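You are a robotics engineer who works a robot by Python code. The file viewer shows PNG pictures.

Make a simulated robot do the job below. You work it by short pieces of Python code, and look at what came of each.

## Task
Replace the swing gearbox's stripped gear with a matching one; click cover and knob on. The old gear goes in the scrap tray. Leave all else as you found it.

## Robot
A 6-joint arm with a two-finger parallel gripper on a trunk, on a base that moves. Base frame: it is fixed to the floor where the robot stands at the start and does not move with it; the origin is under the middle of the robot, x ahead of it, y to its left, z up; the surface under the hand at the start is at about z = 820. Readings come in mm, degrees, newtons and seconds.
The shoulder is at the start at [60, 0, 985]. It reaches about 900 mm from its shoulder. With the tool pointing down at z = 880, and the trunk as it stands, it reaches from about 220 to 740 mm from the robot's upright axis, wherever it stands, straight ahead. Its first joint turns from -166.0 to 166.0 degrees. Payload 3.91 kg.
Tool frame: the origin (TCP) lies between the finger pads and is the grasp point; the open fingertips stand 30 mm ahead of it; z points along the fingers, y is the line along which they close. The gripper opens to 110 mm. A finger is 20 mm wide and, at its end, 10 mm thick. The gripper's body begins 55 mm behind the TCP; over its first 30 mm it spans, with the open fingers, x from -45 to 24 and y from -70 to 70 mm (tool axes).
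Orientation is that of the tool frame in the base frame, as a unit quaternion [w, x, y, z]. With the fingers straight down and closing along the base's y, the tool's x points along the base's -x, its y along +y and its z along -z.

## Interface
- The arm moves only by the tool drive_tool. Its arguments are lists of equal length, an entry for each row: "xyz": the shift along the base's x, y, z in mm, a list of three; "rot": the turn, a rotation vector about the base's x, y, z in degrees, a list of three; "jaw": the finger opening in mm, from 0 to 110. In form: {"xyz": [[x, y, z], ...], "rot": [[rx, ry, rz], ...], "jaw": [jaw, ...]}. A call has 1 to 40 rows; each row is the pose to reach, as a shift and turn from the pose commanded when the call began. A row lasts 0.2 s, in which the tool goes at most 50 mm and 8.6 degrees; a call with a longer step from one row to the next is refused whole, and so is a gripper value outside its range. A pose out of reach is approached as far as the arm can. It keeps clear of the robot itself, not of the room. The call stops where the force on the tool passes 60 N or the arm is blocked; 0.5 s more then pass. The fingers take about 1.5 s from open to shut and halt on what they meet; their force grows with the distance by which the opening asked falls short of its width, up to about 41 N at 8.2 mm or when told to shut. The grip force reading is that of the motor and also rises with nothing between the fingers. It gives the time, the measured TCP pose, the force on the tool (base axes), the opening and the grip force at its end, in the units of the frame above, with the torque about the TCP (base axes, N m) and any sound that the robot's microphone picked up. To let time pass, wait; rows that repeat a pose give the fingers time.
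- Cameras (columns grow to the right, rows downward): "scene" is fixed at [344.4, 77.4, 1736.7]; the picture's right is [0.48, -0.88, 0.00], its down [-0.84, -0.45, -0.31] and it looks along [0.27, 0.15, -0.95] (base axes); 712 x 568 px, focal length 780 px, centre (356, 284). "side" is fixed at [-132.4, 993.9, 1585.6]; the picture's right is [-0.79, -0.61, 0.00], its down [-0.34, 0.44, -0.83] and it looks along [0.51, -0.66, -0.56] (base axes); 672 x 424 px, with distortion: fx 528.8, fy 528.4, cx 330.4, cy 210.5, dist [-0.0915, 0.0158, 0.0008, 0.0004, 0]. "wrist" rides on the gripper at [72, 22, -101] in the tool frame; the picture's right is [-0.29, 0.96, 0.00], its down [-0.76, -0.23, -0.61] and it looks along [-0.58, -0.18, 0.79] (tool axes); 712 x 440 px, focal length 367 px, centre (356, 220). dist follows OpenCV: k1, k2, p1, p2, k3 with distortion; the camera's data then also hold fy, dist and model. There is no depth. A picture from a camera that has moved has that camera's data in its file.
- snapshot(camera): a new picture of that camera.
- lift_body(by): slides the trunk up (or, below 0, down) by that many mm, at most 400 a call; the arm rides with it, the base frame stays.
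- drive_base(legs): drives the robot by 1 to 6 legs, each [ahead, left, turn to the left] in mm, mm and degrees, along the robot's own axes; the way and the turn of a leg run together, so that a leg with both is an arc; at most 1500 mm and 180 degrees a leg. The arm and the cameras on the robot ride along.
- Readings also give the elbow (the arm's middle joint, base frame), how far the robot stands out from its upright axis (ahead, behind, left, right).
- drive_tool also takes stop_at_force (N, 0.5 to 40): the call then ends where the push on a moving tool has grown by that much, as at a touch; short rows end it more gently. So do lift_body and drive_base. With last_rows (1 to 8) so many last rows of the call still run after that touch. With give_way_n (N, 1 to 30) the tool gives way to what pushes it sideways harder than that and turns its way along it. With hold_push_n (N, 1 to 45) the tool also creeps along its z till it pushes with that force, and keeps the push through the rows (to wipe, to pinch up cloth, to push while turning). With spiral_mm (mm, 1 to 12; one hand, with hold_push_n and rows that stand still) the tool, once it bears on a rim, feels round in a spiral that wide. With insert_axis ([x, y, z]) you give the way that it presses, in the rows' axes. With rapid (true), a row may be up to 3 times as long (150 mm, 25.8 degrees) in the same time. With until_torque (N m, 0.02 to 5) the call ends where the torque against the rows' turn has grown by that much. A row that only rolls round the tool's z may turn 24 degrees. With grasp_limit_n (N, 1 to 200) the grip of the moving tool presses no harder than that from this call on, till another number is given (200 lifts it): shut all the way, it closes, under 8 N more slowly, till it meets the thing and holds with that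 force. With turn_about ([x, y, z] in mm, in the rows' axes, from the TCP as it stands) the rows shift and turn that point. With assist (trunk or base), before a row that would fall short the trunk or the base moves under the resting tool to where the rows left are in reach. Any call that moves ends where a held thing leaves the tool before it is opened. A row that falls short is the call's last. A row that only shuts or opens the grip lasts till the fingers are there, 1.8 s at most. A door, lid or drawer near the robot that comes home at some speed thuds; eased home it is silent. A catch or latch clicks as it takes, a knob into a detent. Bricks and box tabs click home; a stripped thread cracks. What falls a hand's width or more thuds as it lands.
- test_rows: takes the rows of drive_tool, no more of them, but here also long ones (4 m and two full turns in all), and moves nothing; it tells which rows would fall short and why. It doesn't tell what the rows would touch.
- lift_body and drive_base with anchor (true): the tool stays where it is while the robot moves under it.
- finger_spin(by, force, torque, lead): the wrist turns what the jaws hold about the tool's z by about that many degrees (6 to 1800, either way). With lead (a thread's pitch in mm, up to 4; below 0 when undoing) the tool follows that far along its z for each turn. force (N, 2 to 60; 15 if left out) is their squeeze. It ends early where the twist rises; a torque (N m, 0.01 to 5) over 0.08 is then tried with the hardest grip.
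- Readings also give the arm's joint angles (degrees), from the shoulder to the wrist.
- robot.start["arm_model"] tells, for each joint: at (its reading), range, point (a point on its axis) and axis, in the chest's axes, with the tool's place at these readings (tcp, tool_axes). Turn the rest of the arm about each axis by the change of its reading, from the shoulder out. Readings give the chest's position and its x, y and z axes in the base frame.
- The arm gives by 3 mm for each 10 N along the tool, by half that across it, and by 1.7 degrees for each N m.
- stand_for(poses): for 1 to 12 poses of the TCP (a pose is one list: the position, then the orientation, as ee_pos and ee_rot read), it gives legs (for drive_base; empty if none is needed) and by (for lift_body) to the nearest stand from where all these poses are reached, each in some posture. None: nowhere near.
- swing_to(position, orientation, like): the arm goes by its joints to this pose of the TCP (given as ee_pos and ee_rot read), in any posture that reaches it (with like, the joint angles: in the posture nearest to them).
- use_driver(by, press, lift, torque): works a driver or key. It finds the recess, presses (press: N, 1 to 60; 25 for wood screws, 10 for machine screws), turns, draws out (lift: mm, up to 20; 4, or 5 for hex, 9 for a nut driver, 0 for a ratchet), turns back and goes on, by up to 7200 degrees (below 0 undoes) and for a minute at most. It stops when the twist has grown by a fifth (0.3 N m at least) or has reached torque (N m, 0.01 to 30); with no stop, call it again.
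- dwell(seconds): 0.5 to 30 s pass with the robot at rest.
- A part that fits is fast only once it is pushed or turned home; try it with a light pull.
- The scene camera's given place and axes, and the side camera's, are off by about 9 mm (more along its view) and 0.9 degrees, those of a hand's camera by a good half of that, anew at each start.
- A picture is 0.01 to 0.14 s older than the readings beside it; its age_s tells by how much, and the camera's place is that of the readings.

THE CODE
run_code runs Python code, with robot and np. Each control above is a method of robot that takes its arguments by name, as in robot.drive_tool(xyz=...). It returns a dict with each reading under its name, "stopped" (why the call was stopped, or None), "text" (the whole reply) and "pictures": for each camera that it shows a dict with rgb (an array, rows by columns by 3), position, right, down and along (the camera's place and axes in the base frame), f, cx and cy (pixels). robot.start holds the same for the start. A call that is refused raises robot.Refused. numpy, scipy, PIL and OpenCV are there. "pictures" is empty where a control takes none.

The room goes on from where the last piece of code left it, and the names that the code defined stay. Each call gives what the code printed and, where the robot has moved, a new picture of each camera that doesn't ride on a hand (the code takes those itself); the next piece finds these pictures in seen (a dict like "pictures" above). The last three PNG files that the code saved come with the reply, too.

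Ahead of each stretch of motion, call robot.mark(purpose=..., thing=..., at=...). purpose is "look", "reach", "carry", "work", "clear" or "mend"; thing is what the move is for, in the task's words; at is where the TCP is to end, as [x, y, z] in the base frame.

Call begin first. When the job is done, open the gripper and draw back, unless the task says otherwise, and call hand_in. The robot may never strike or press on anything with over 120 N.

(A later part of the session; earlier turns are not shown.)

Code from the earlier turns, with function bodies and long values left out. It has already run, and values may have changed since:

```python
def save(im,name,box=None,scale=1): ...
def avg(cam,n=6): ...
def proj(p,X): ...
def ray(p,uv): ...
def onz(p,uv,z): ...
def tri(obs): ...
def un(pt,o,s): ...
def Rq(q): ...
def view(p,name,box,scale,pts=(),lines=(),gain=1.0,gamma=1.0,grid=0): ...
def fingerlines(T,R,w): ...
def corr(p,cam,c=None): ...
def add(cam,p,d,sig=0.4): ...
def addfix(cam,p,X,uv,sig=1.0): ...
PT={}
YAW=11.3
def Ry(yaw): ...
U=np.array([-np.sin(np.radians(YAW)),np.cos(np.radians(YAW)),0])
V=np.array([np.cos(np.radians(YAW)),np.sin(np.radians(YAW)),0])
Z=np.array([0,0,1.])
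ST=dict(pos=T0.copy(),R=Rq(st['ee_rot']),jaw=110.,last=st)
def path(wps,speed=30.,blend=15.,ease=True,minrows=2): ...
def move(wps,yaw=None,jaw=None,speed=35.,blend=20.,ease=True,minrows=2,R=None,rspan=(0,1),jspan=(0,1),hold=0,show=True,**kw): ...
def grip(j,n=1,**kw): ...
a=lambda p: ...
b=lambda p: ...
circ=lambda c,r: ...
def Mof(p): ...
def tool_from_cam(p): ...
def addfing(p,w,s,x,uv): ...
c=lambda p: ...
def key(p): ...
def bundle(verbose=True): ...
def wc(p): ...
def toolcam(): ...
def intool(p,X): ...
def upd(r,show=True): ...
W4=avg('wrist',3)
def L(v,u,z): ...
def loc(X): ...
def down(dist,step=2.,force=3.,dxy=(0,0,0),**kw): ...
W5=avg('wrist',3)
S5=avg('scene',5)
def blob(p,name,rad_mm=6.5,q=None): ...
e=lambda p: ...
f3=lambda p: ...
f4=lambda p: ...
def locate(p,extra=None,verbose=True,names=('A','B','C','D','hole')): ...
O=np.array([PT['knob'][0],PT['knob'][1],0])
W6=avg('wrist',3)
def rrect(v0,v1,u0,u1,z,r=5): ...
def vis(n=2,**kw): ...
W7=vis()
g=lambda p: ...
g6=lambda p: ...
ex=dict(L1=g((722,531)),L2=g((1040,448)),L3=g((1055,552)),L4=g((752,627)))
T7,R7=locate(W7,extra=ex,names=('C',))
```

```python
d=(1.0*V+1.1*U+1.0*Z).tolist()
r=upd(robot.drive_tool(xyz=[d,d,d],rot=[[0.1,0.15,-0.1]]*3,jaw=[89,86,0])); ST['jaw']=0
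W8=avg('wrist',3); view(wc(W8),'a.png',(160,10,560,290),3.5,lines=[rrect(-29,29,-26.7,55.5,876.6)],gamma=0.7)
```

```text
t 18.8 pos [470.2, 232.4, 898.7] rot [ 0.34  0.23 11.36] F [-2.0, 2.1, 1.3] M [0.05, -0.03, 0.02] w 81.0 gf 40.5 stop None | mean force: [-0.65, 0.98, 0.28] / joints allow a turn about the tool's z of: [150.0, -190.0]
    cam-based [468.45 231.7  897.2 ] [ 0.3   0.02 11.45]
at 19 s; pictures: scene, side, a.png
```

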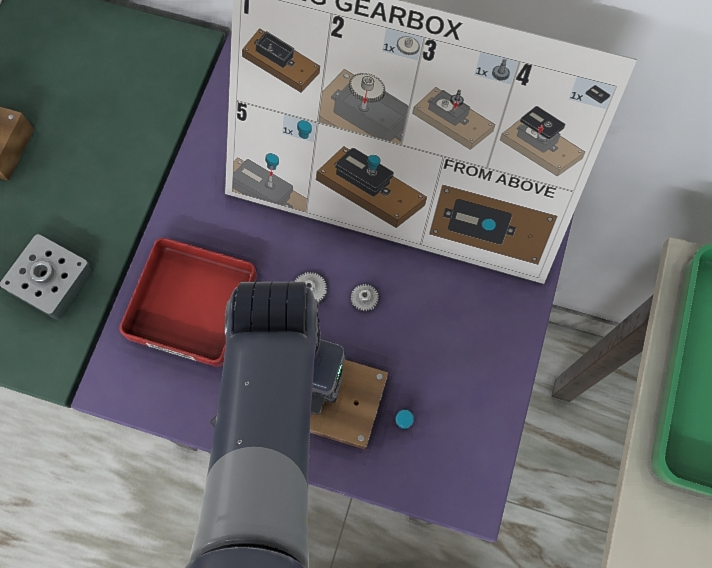

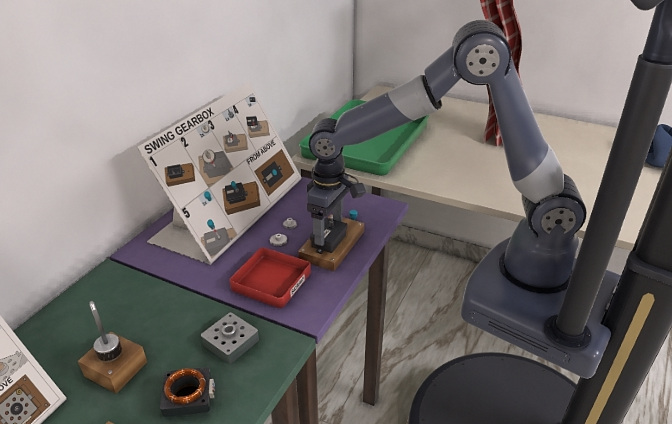

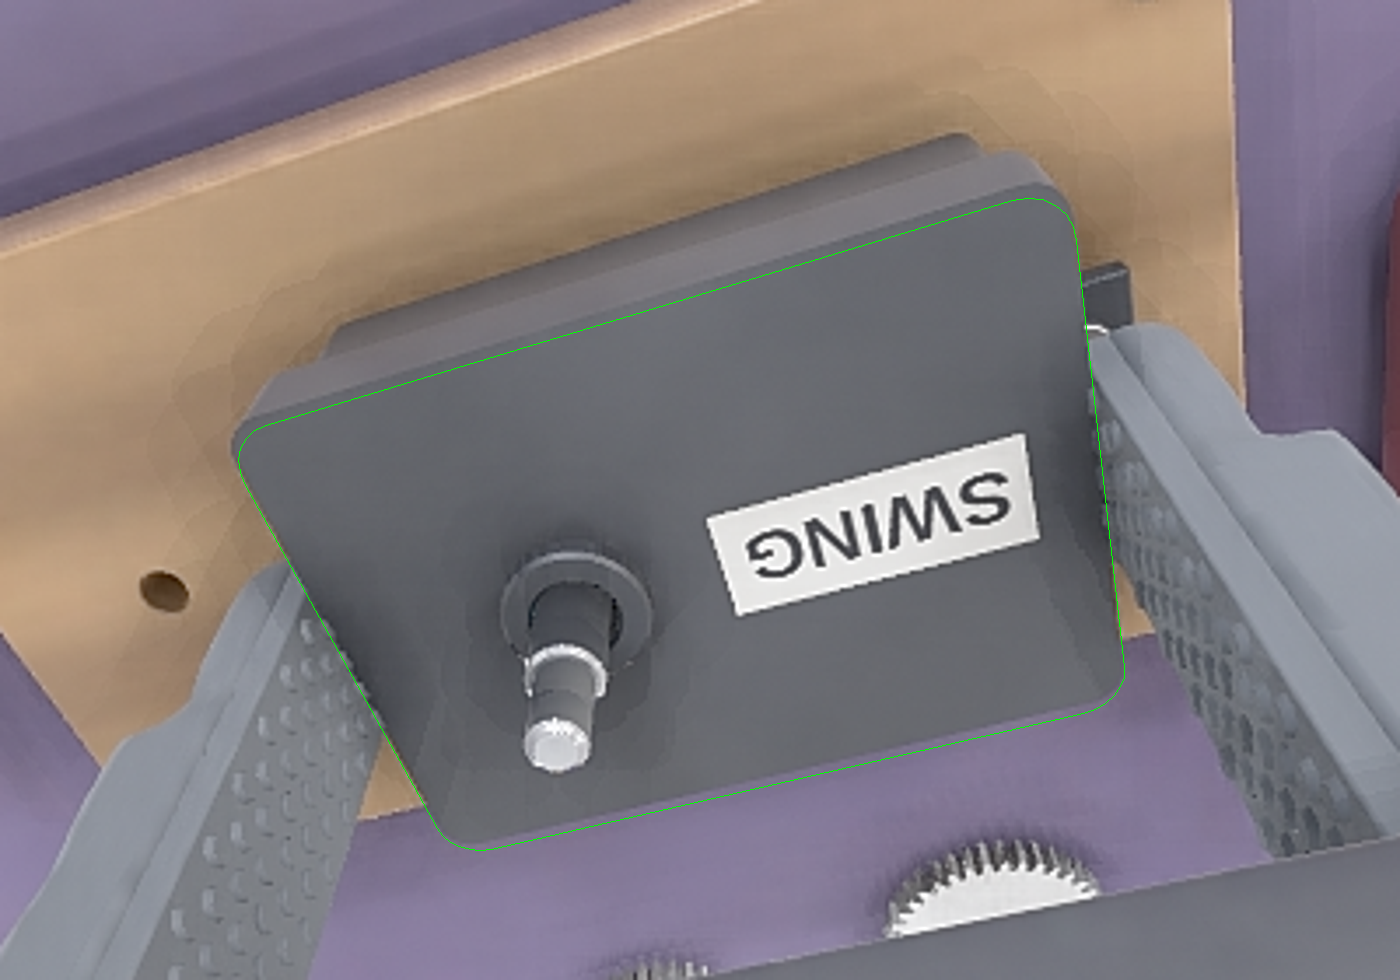

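```python
ex8=dict(L1=g((706,518)),L2=g((1024,434)),L3=g((1040,538)),L4=g((737,616)),shaft=g((558,751)))
T8,R8=locate(W8,extra=ex8,names=('C','hole'))
robot.mark(purpose='work',thing='cover',at=(T8+Z*46).round(1).tolist())
zs=[2,4.5,7,9.5,12,14]
r=upd(robot.drive_tool(xyz=[[0,0,z] for z in zs],rot=[[0,0,0]]*len(zs),jaw=[0]*len(zs),stop_at_force=40))
W9=vis(names=('C','hole','D')); view(wc(W9),'a.png',(160,10,560,290),3.5,pts=[PT['shaft']],gamma=0.7)
```

```text
visual TCP local [  0.41  14.16 897.65] rot [0.3  0.05 0.16] {'C': np.float64(0.0), 'hole': np.float64(0.2), 'L1': np.float64(0.0), 'L2': np.float64(0.2), 'L3': np.float64(0.2), 'L4': np.float64(0.2), 'shaft': np.float64(0.3)} corr [0.24 0.97 0.19]
t 20.4 pos [470.5, 231.3, 912.7] rot [ 0.34  0.11 11.36] F [-0.5, 0.0, -0.3] M [-0.02, -0.01, 0.0] w 81.0 gf 40.6 stop None | joints allow a turn about the tool's z of: [150.0, -190.0] / heard: pop
    cam-based [470.05 230.89 911.91] [ 0.23  0.03 11.46]
    visual TCP local [  0.75  13.38 911.58] rot [0.24 0.05 0.15] {'C': np.float64(0.1), 'hole': np.float64(0.1)} corr [ 0.25 -0.38  0.12]
at 20 s; pictures: scene, side, a.png
```

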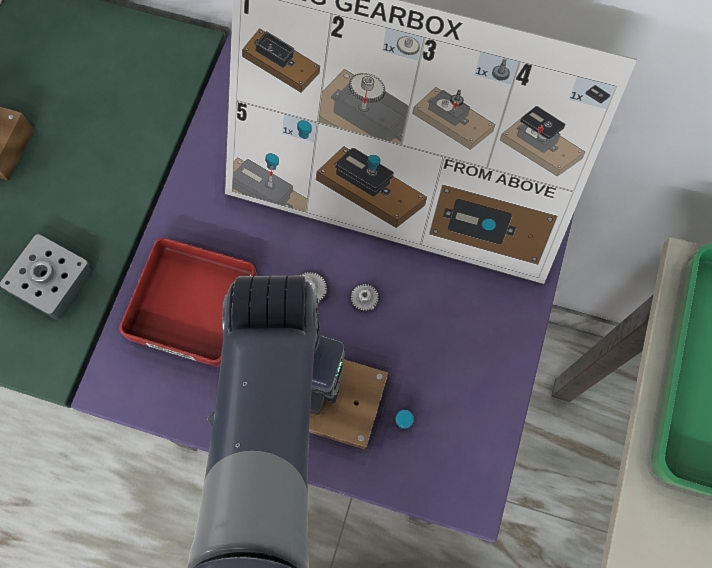

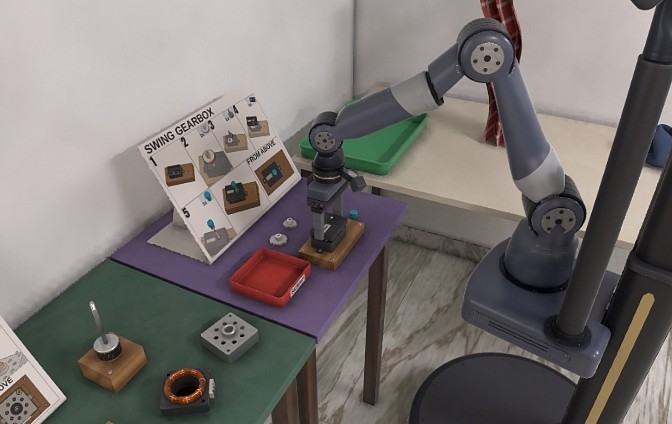

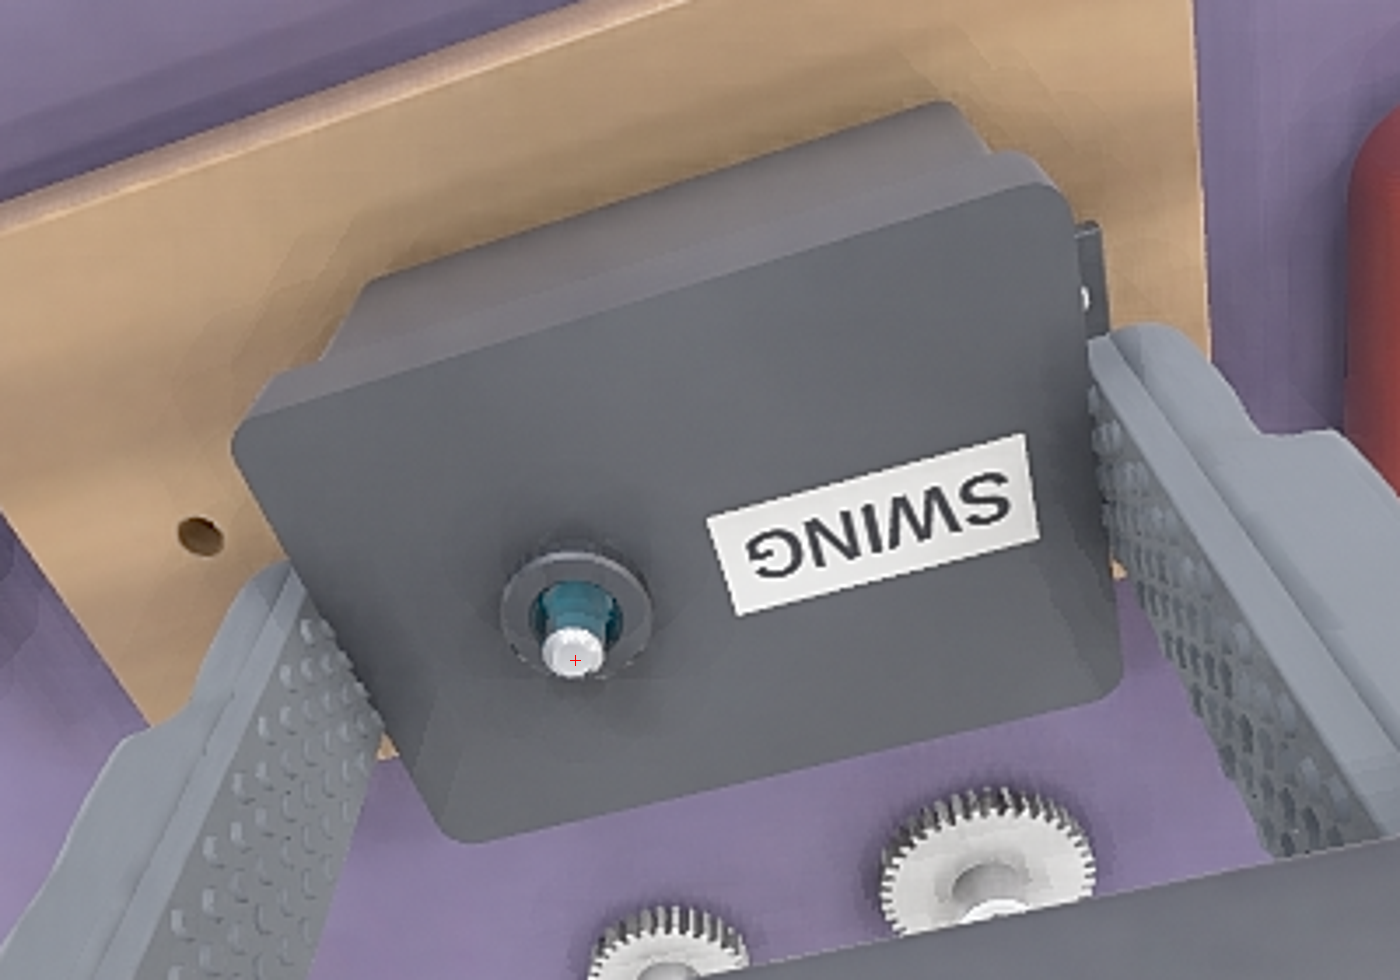

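```python
robot.mark(purpose='carry',thing='cover',at=L(82,-132,851).round(1).tolist())
p0=ST['pos'].copy()
r=move([[p0[0],p0[1],968],L(82,-132,950),L(82,-132,861)],yaw=YAW,speed=32,blend=28)
r=down(16,step=1.5,force=2.5)
W10=avg('wrist',3); view(wc(W10),'a.png',(0,0,712,440),2,pts=list(PT.values()))
S10=avg('scene',6); view(S10,'b.png',(240,255,400,425),7,gamma=0.8)
D10=avg('side',6); view(D10,'c.png',(260,190,380,280),10,gamma=0.7)
```

```text
t 23.6 pos [577.6, 103.9, 861.2] rot [-0.11 -0.11 11.36] F [-0.2, 0.1, -0.1] M [0.0, 0.02, -0.02] w 81.0 gf 40.5 stop None | joints allow a turn about the tool's z of: [170.0, -170.0]
    cam-based [578.85 102.24 860.04] [-0.1  -0.17 11.45]
t 25.8 pos [578.4, 105.7, 851.3] rot [-0.11  0.   11.36] F [0.5, -0.1, -0.2] M [-0.05, 0.04, -0.02] w 81.0 gf 40.4 stop stopped in row 8: the force on the tool changed by as much as was asked; the commanded pose now lies on the row's line, as far along as the tool got | joints allow a turn about the tool's z of: [170.0, -170.0] / stopped in row 8: the force on the tool changed by as much as was asked; the commanded pose now lies on the row's line, as far along as the tool got
    cam-based [579.38 103.55 851.42] [-0.13 -0.07 11.44]
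at 26 s; pictures: scene, side, a.png, b.png, c.png
```

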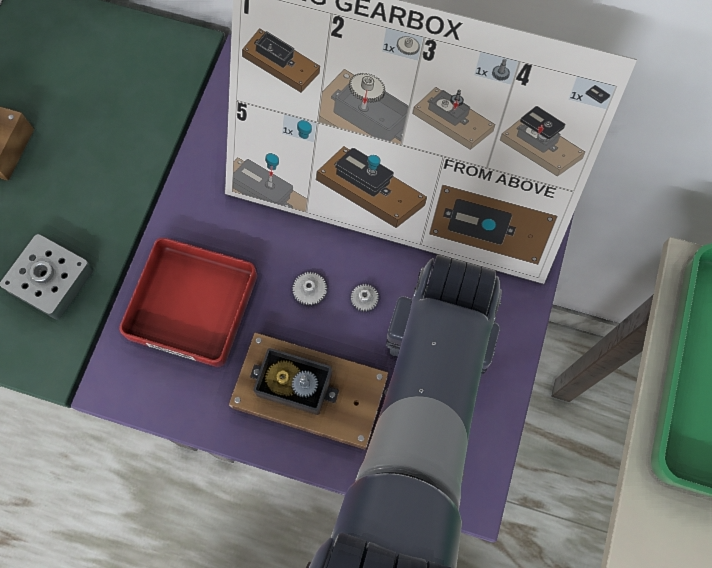

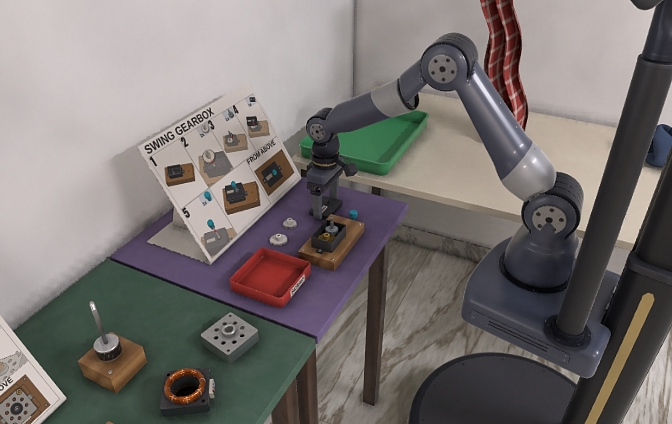

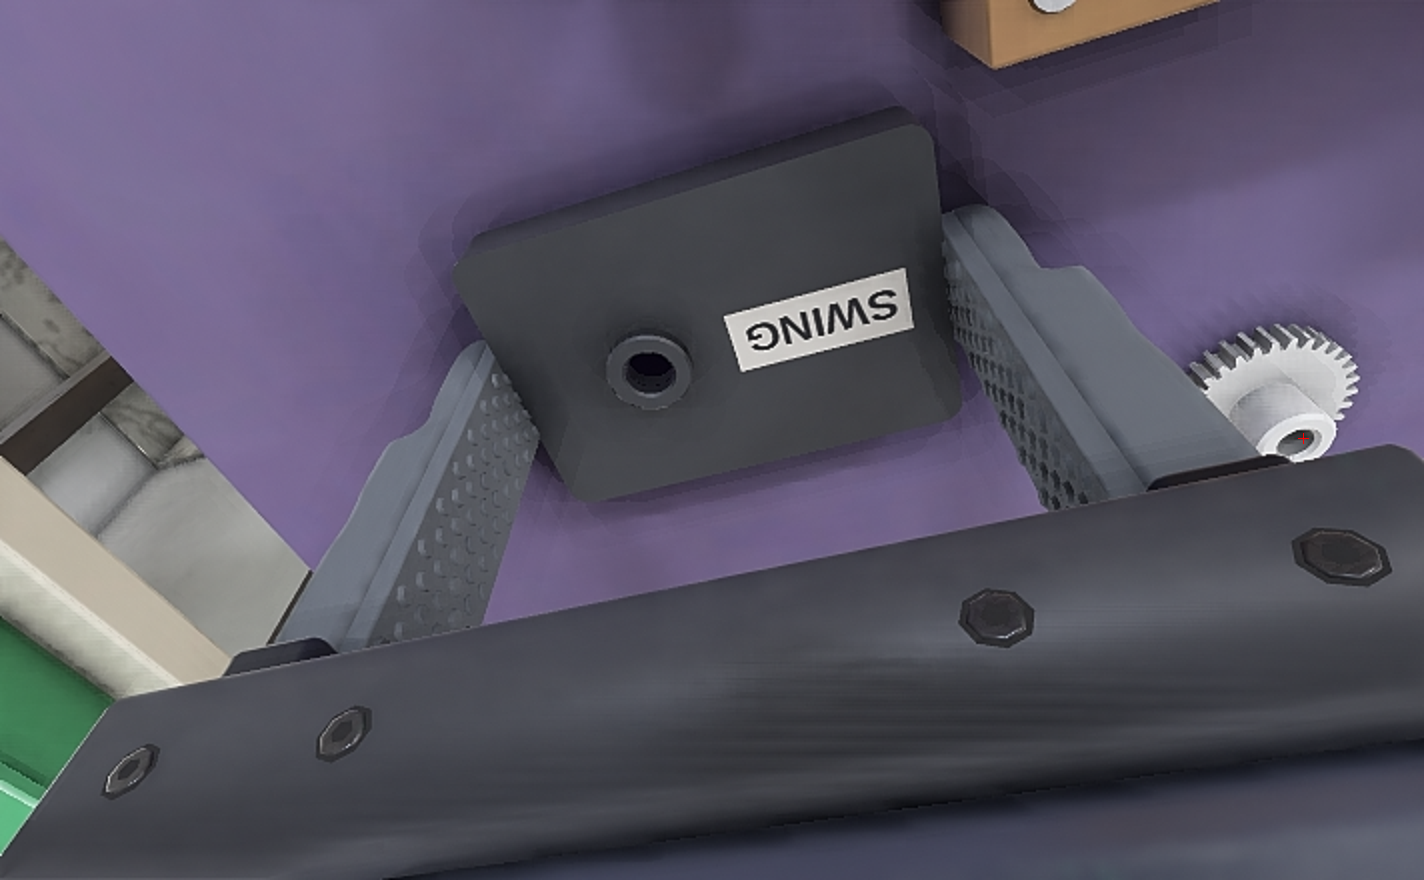

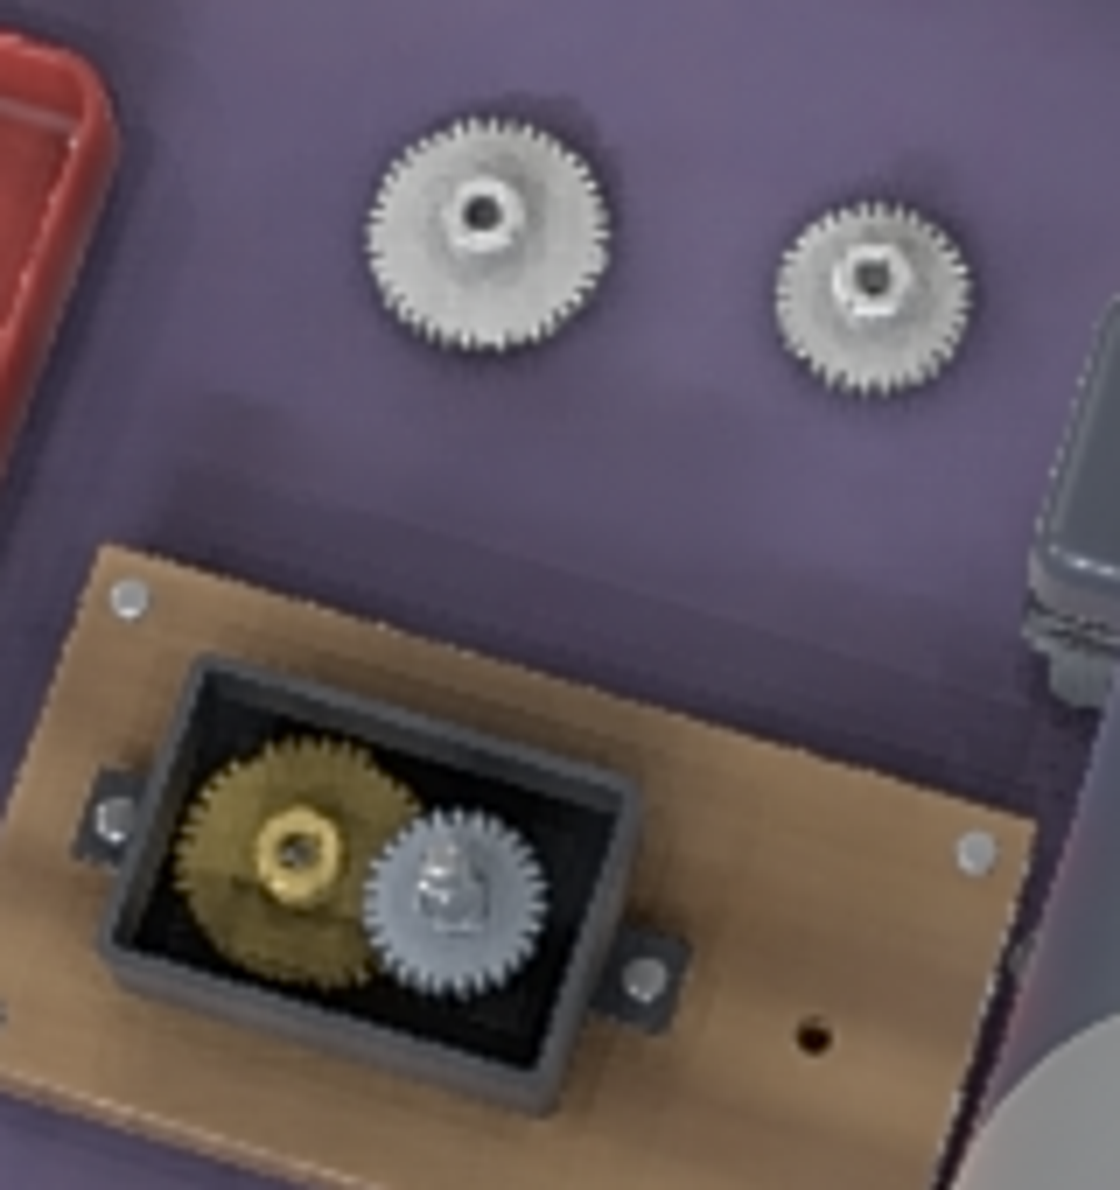

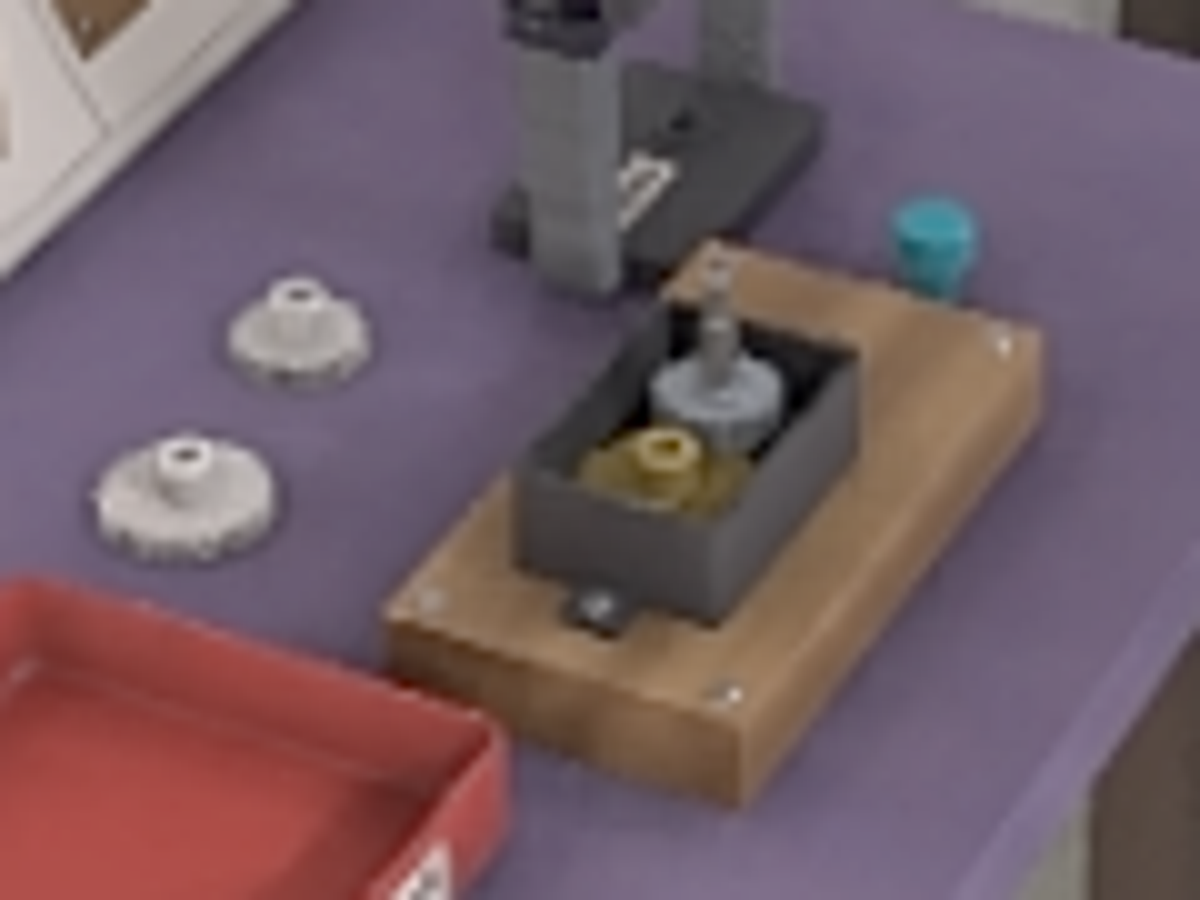

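```python
Tc_set=ST['pos'].copy(); Rc_set=ST['R']
robot.mark(purpose='clear',thing='cover',at=(ST['pos']+Z*40).round(1).tolist())
grip(92)
W10b=avg('wrist',2)
robot.mark(purpose='reach',thing='shaft gear',at=L(0,0,905).round(1).tolist())
r=move([ST['pos']+Z*95,L(0,0,948)],yaw=YAW,jaw=42,jspan=(0.2,0.95),blend=50)
W11=vis(4)
view(wc(W11),'a.png',(0,0,712,440),2,pts=list(PT.values()))
view(wc(W11),'b.png',(270,20,480,200),7,pts=[PT['shaft']],gamma=0.65)
```

```text
t 26.3 pos [580.5, 105.6, 853.1] rot [-0.11  0.   11.36] F [0.9, -0.2, -0.1] M [0.0, 0.02, 0.01] w 92.2 gf 0.1 stop None | mean force: [0.24, 0.1, 0.44] / joints allow a turn about the tool's z of: [170.0, -170.0]
    cam-based [580.01 105.4  852.11] [-0.26  0.04 11.51]
t 28.7 pos [468.5, 217.5, 947.3] rot [ 0.11  0.   11.02] F [-0.6, 0.1, -0.1] M [-0.02, 0.0, -0.01] w 42.2 gf 0.1 stop None | joints allow a turn about the tool's z of: [150.0, -190.0]
    cam-based [467.45 217.44 946.53] [-0.03 -0.09 10.99]
    visual TCP local [ -4.12   0.78 947.24] rot [-0.01 -0.1  -0.3 ] {'A': np.float64(0.1), 'C': np.float64(0.0), 'hole': np.float64(0.1)} corr [ 0.41  0.45 -0.55]
at 29 s; pictures: scene, side, a.png, b.png
```

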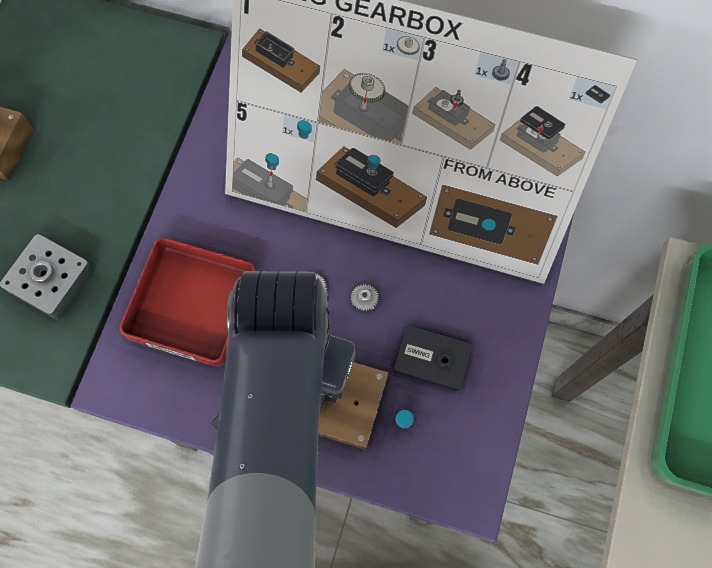

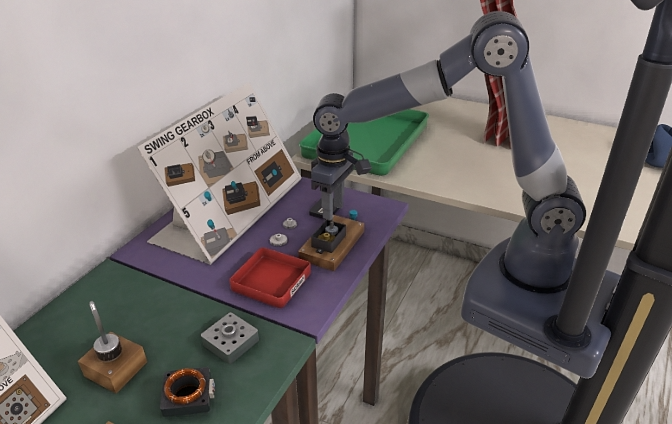

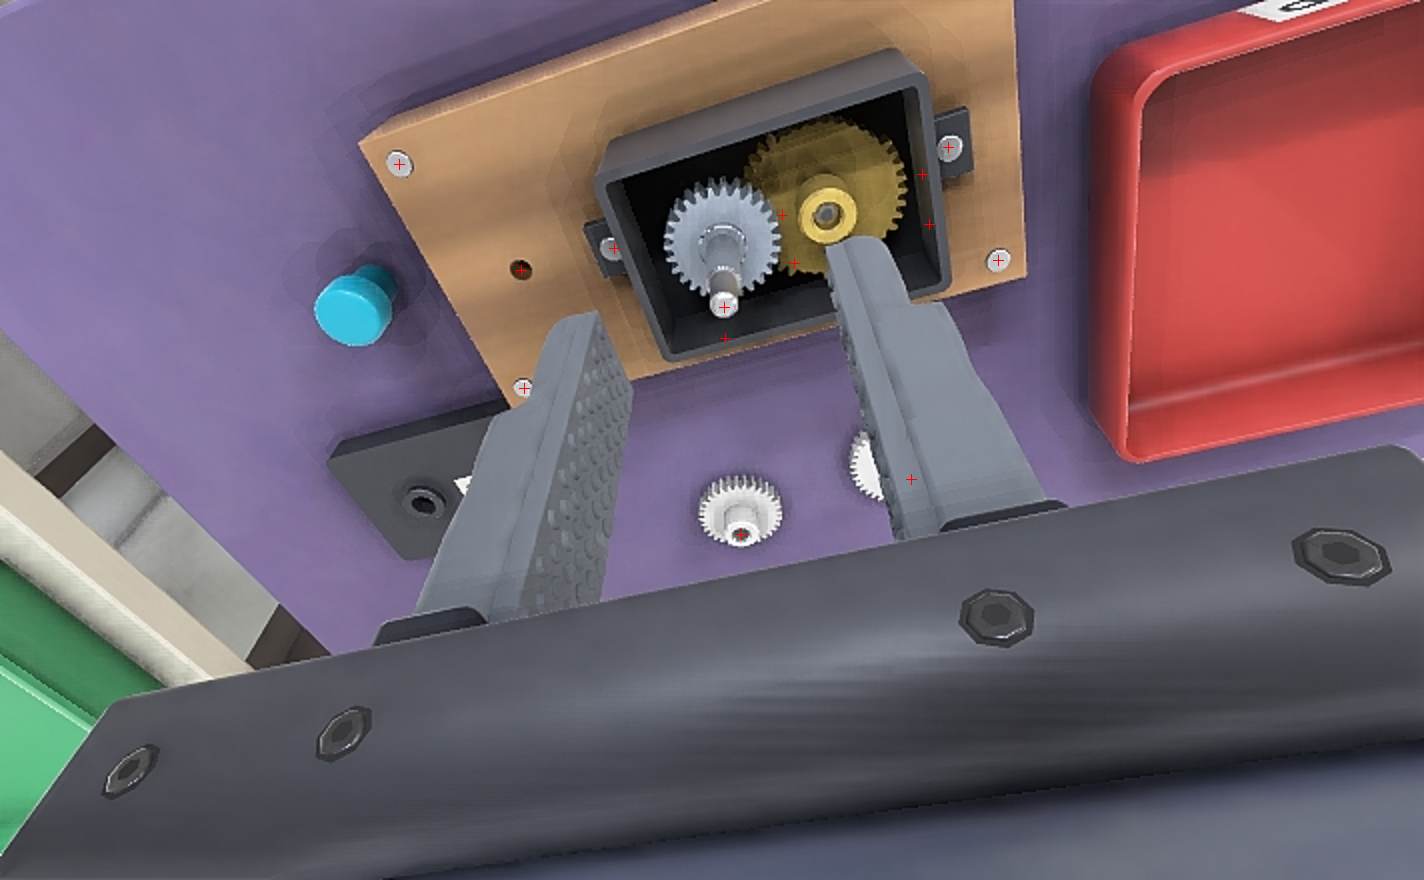

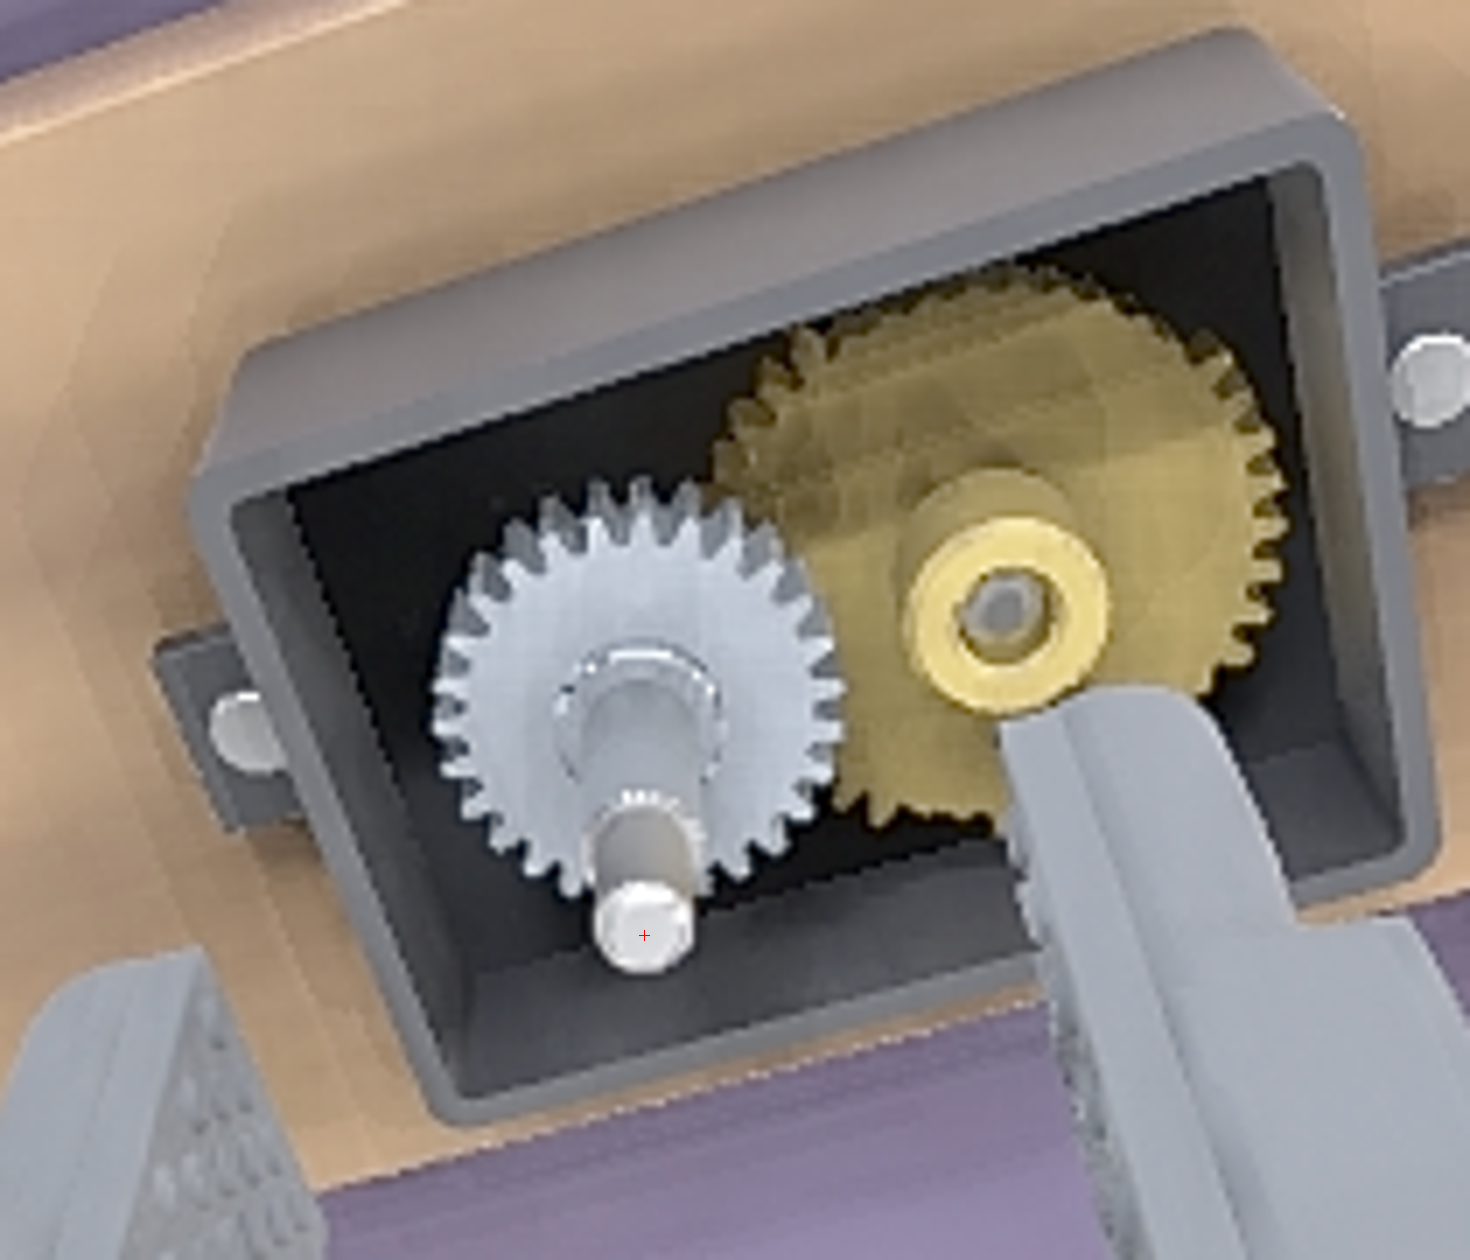

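```python
h11=lambda p:un(p,(270,20),7)
def onv(p,uv,v=0):
    d=ray(p,uv); t=(v-(p['position']-O)@V)/(d@V); return p['position']+t*d
q=wc(W11)
for nm,uv in dict(hub=(1007,613),pin=(1000,608),disc=(640,706),collar=(641,722),step=(645,848),top=(644,930)).items(): print(nm,loc(onv(q,h11(uv))))
Sc=corr(S10,'scene'); Dc=corr(D10,'side')
X,f=tri([(q,h11((1007,613))),(Sc,un((299,853),(240,255),7)),(Dc,un((668,447),(260,190),10))]); print('hub tri',loc(X),f)
for nm,uv in dict(i1=(228,505),i2=(1318,155),i3=(1405,845),i4=(460,1100)).items():
    print(nm,[loc(onz(q,h11(uv),z)) for z in (871,873,875)])
LL=[rrect(-26.3,26.3,-24.2,53,873.5,4),rrect(-23.5,23.5,-21.4,50.2,873.5,2),circ(L(0,27,866),7),circ(L(0,27,856),21),circ(L(0,0,866),15),circ(L(0,0,888),4),circ(L(0,0,901),3)]
view(q,'b.png',(270,20,480,200),7,lines=LL,gamma=0.65)
```

```text
hub [ -0.   26.6 869.4]
pin [ -0.    26.25 868.18]
disc [ -0.     0.11 866.87]
collar [ -0.     0.16 869.76]
step [  0.     0.24 890.1 ]
top [  0.     0.06 901.37]
hub tri [ -0.28  26.56 870.05] [-0.07  0.01 -0.15 -0.01 -0.13  0.  ]
i1 [array([-23.21, -21.75, 871.  ]), array([-23.76, -21.27, 873.  ]), array([-24.31, -20.79, 875.  ])]
i2 [array([-23.42,  50.73, 871.  ]), array([-23.97,  50.37, 873.  ]), array([-24.52,  50.01, 875.  ])]
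i3 [array([ 24.77,  50.66, 871.  ]), array([ 23.67,  50.3 , 873.  ]), array([ 22.56,  49.94, 875.  ])]
i4 [array([ 24.95, -22.01, 871.  ]), array([ 23.84, -21.53, 873.  ]), array([ 22.73, -21.04, 875.  ])]
at 29 s; pictures: b.png
```

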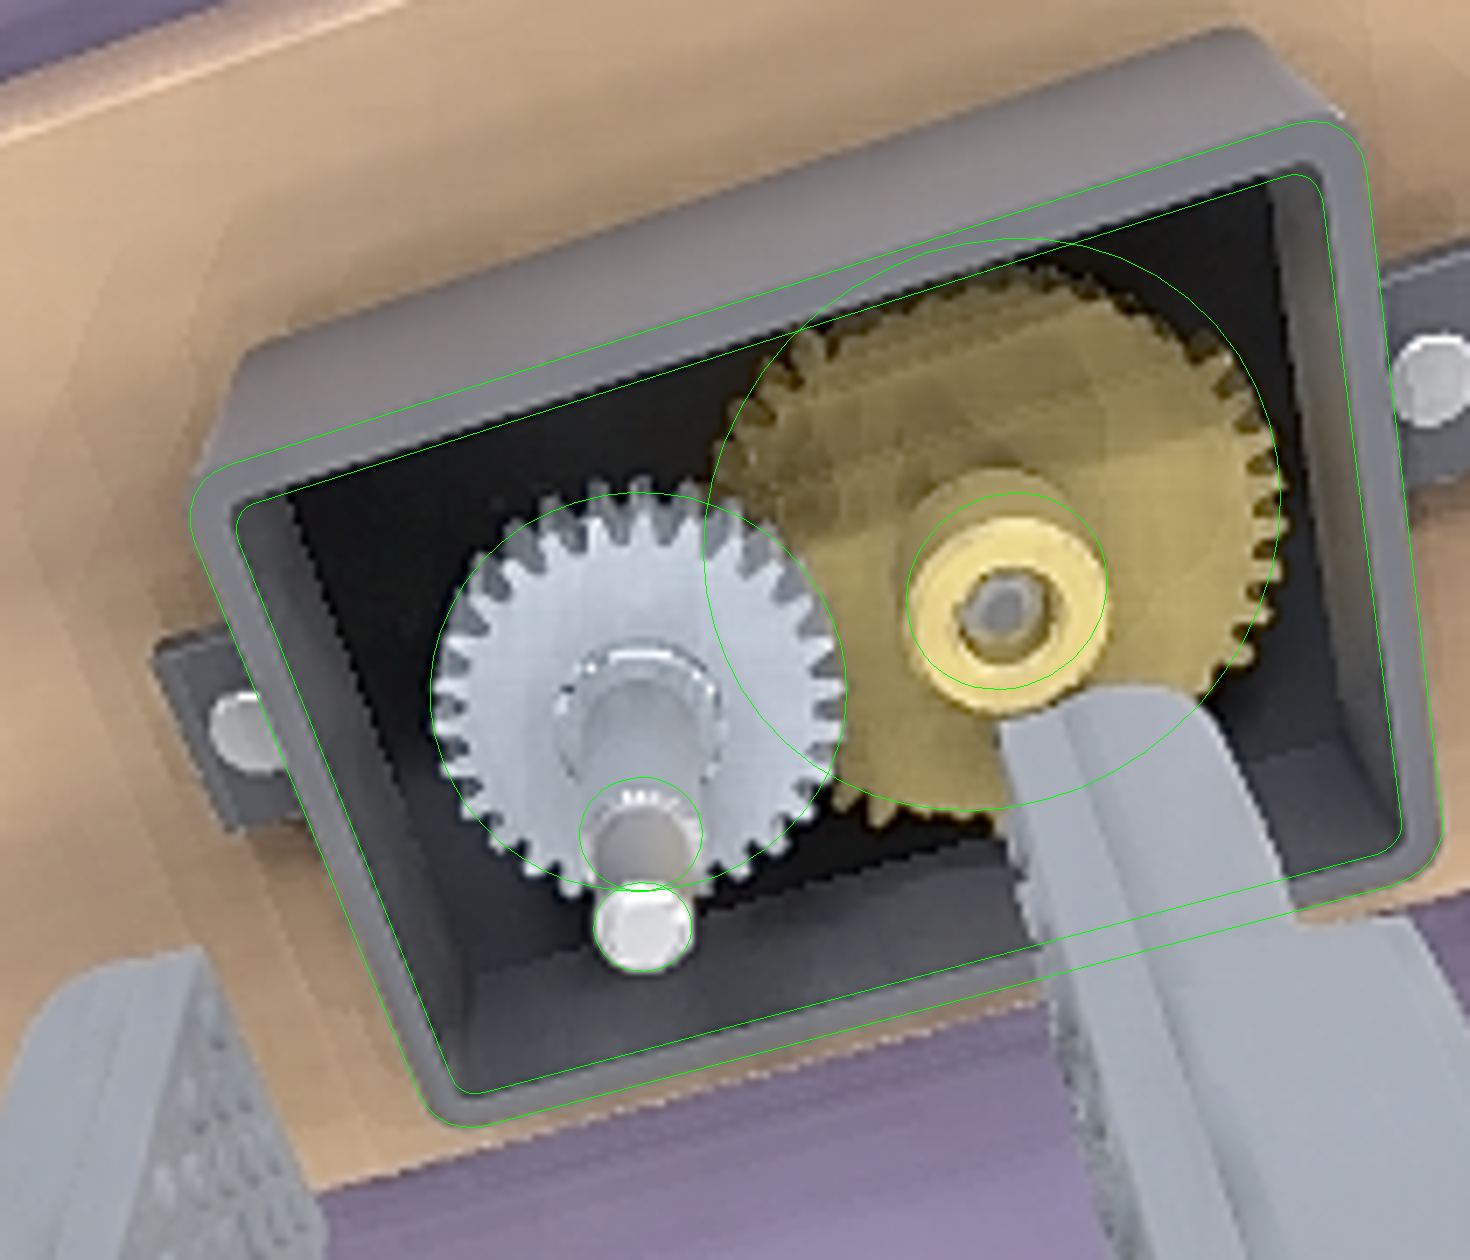

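```python
PT['hubold']=L(-0.1,26.55,869.7)
r=move([L(0,0,925),L(0,0,906)],yaw=YAW,jaw=20,speed=18,blend=10)
W12=vis(3)
view(wc(W12),'b.png',(250,40,480,240),6,pts=[PT['shaft'],PT['hubold']],gamma=0.65)
print(intool(W12,PT['shaft']))
```

```text
t 29.8 pos [475.0, 218.1, 906.1] rot [ 0.    0.23 11.02] F [-0.9, -0.1, 0.3] M [-0.02, 0.0, 0.03] w 20.2 gf 0.1 stop None | joints allow a turn about the tool's z of: [150.0, -180.0]
    cam-based [475.08 219.2  905.68] [-0.06  0.19 11.12]
    visual TCP local [  2.36  -0.59 906.73] rot [-0.08  0.17 -0.25] {'A': np.float64(0.2), 'B': np.float64(0.1), 'C': np.float64(0.2), 'hole': np.float64(0.2)} corr [-1.42  0.01 -1.31]
[2.35 0.7  4.68]
at 30 s; pictures: scene, side, b.png
```

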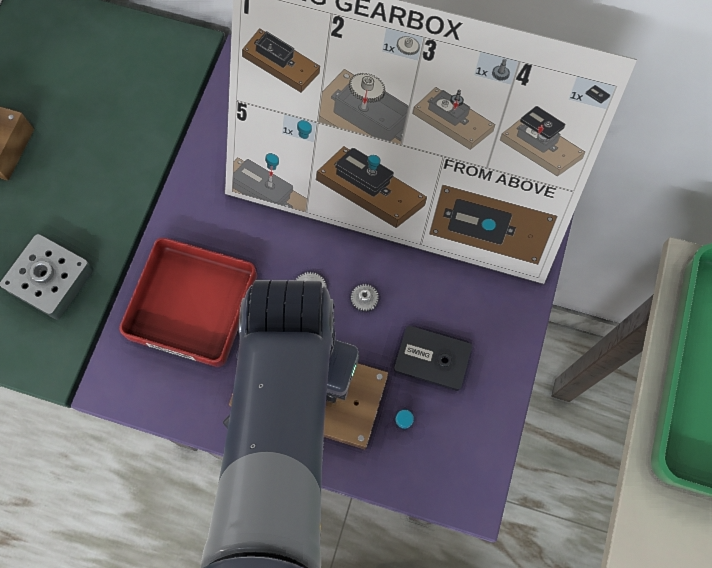

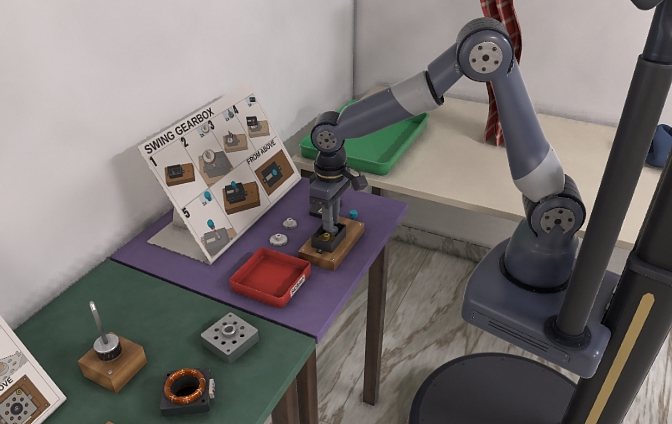

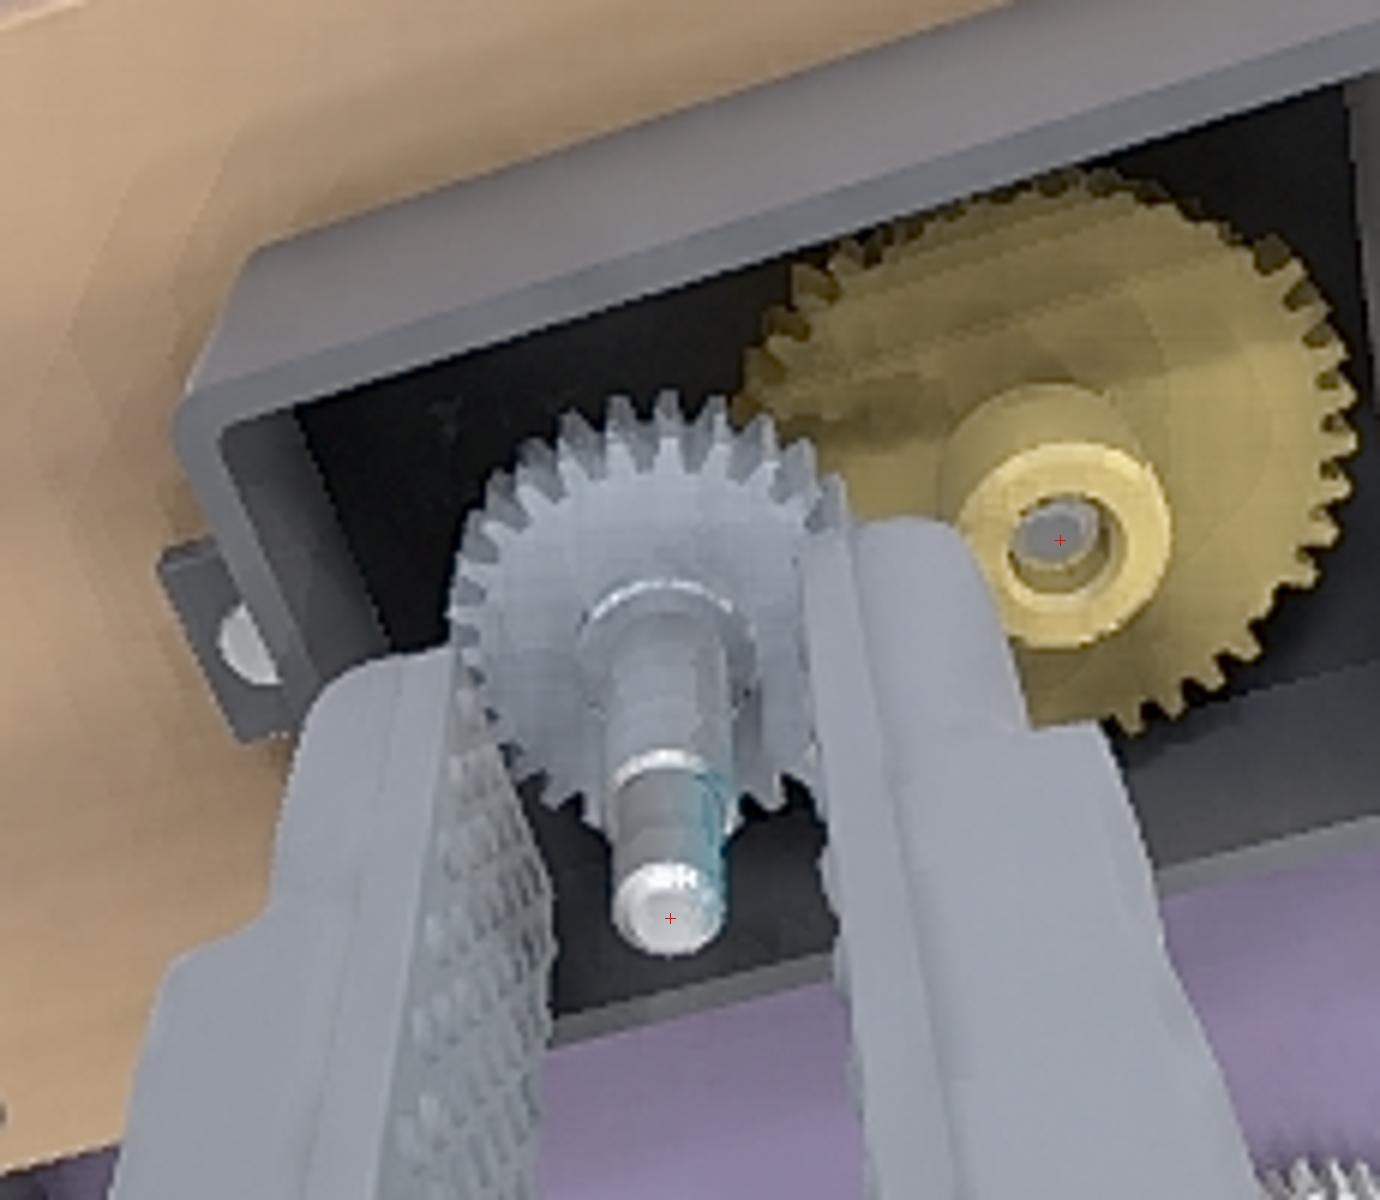

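```python
d=(-2.0*V+0.6*U-0.7*Z).tolist()
r=upd(robot.drive_tool(xyz=[d,d,d],rot=[[0.0,-0.1,0.1]]*3,jaw=[16,12,0])); ST['jaw']=0
W13=vis(3); T13=ST['pos'].copy(); R13=ST['R']
view(wc(W13),'a.png',(250,40,480,240),6,pts=[PT['shaft'],PT['hubold']],gamma=0.65)
print(intool(W13,PT['shaft']))
```

```text
t 30.8 pos [473.5, 217.5, 907.1] rot [ 0.23 -0.34 11.48] F [-0.8, 0.7, -0.6] M [0.06, 0.04, -0.01] w 6.5 gf 41.4 stop None | mean force: [-0.11, 0.58, 0.4] / joints allow a turn about the tool's z of: [150.0, -180.0]
    cam-based [473.02 217.22 906.92] [ 0.05 -0.33 11.51]
    visual TCP local [  0.81  -0.39 905.93] rot [ 0.1  -0.32  0.2 ] {'A': np.float64(0.0), 'B': np.float64(0.1), 'C': np.float64(0.2), 'hole': np.float64(0.2)} corr [ 0.4  -0.95  0.5 ]
[0.83 0.51 3.86]
at 31 s; pictures: scene, side, a.png
```

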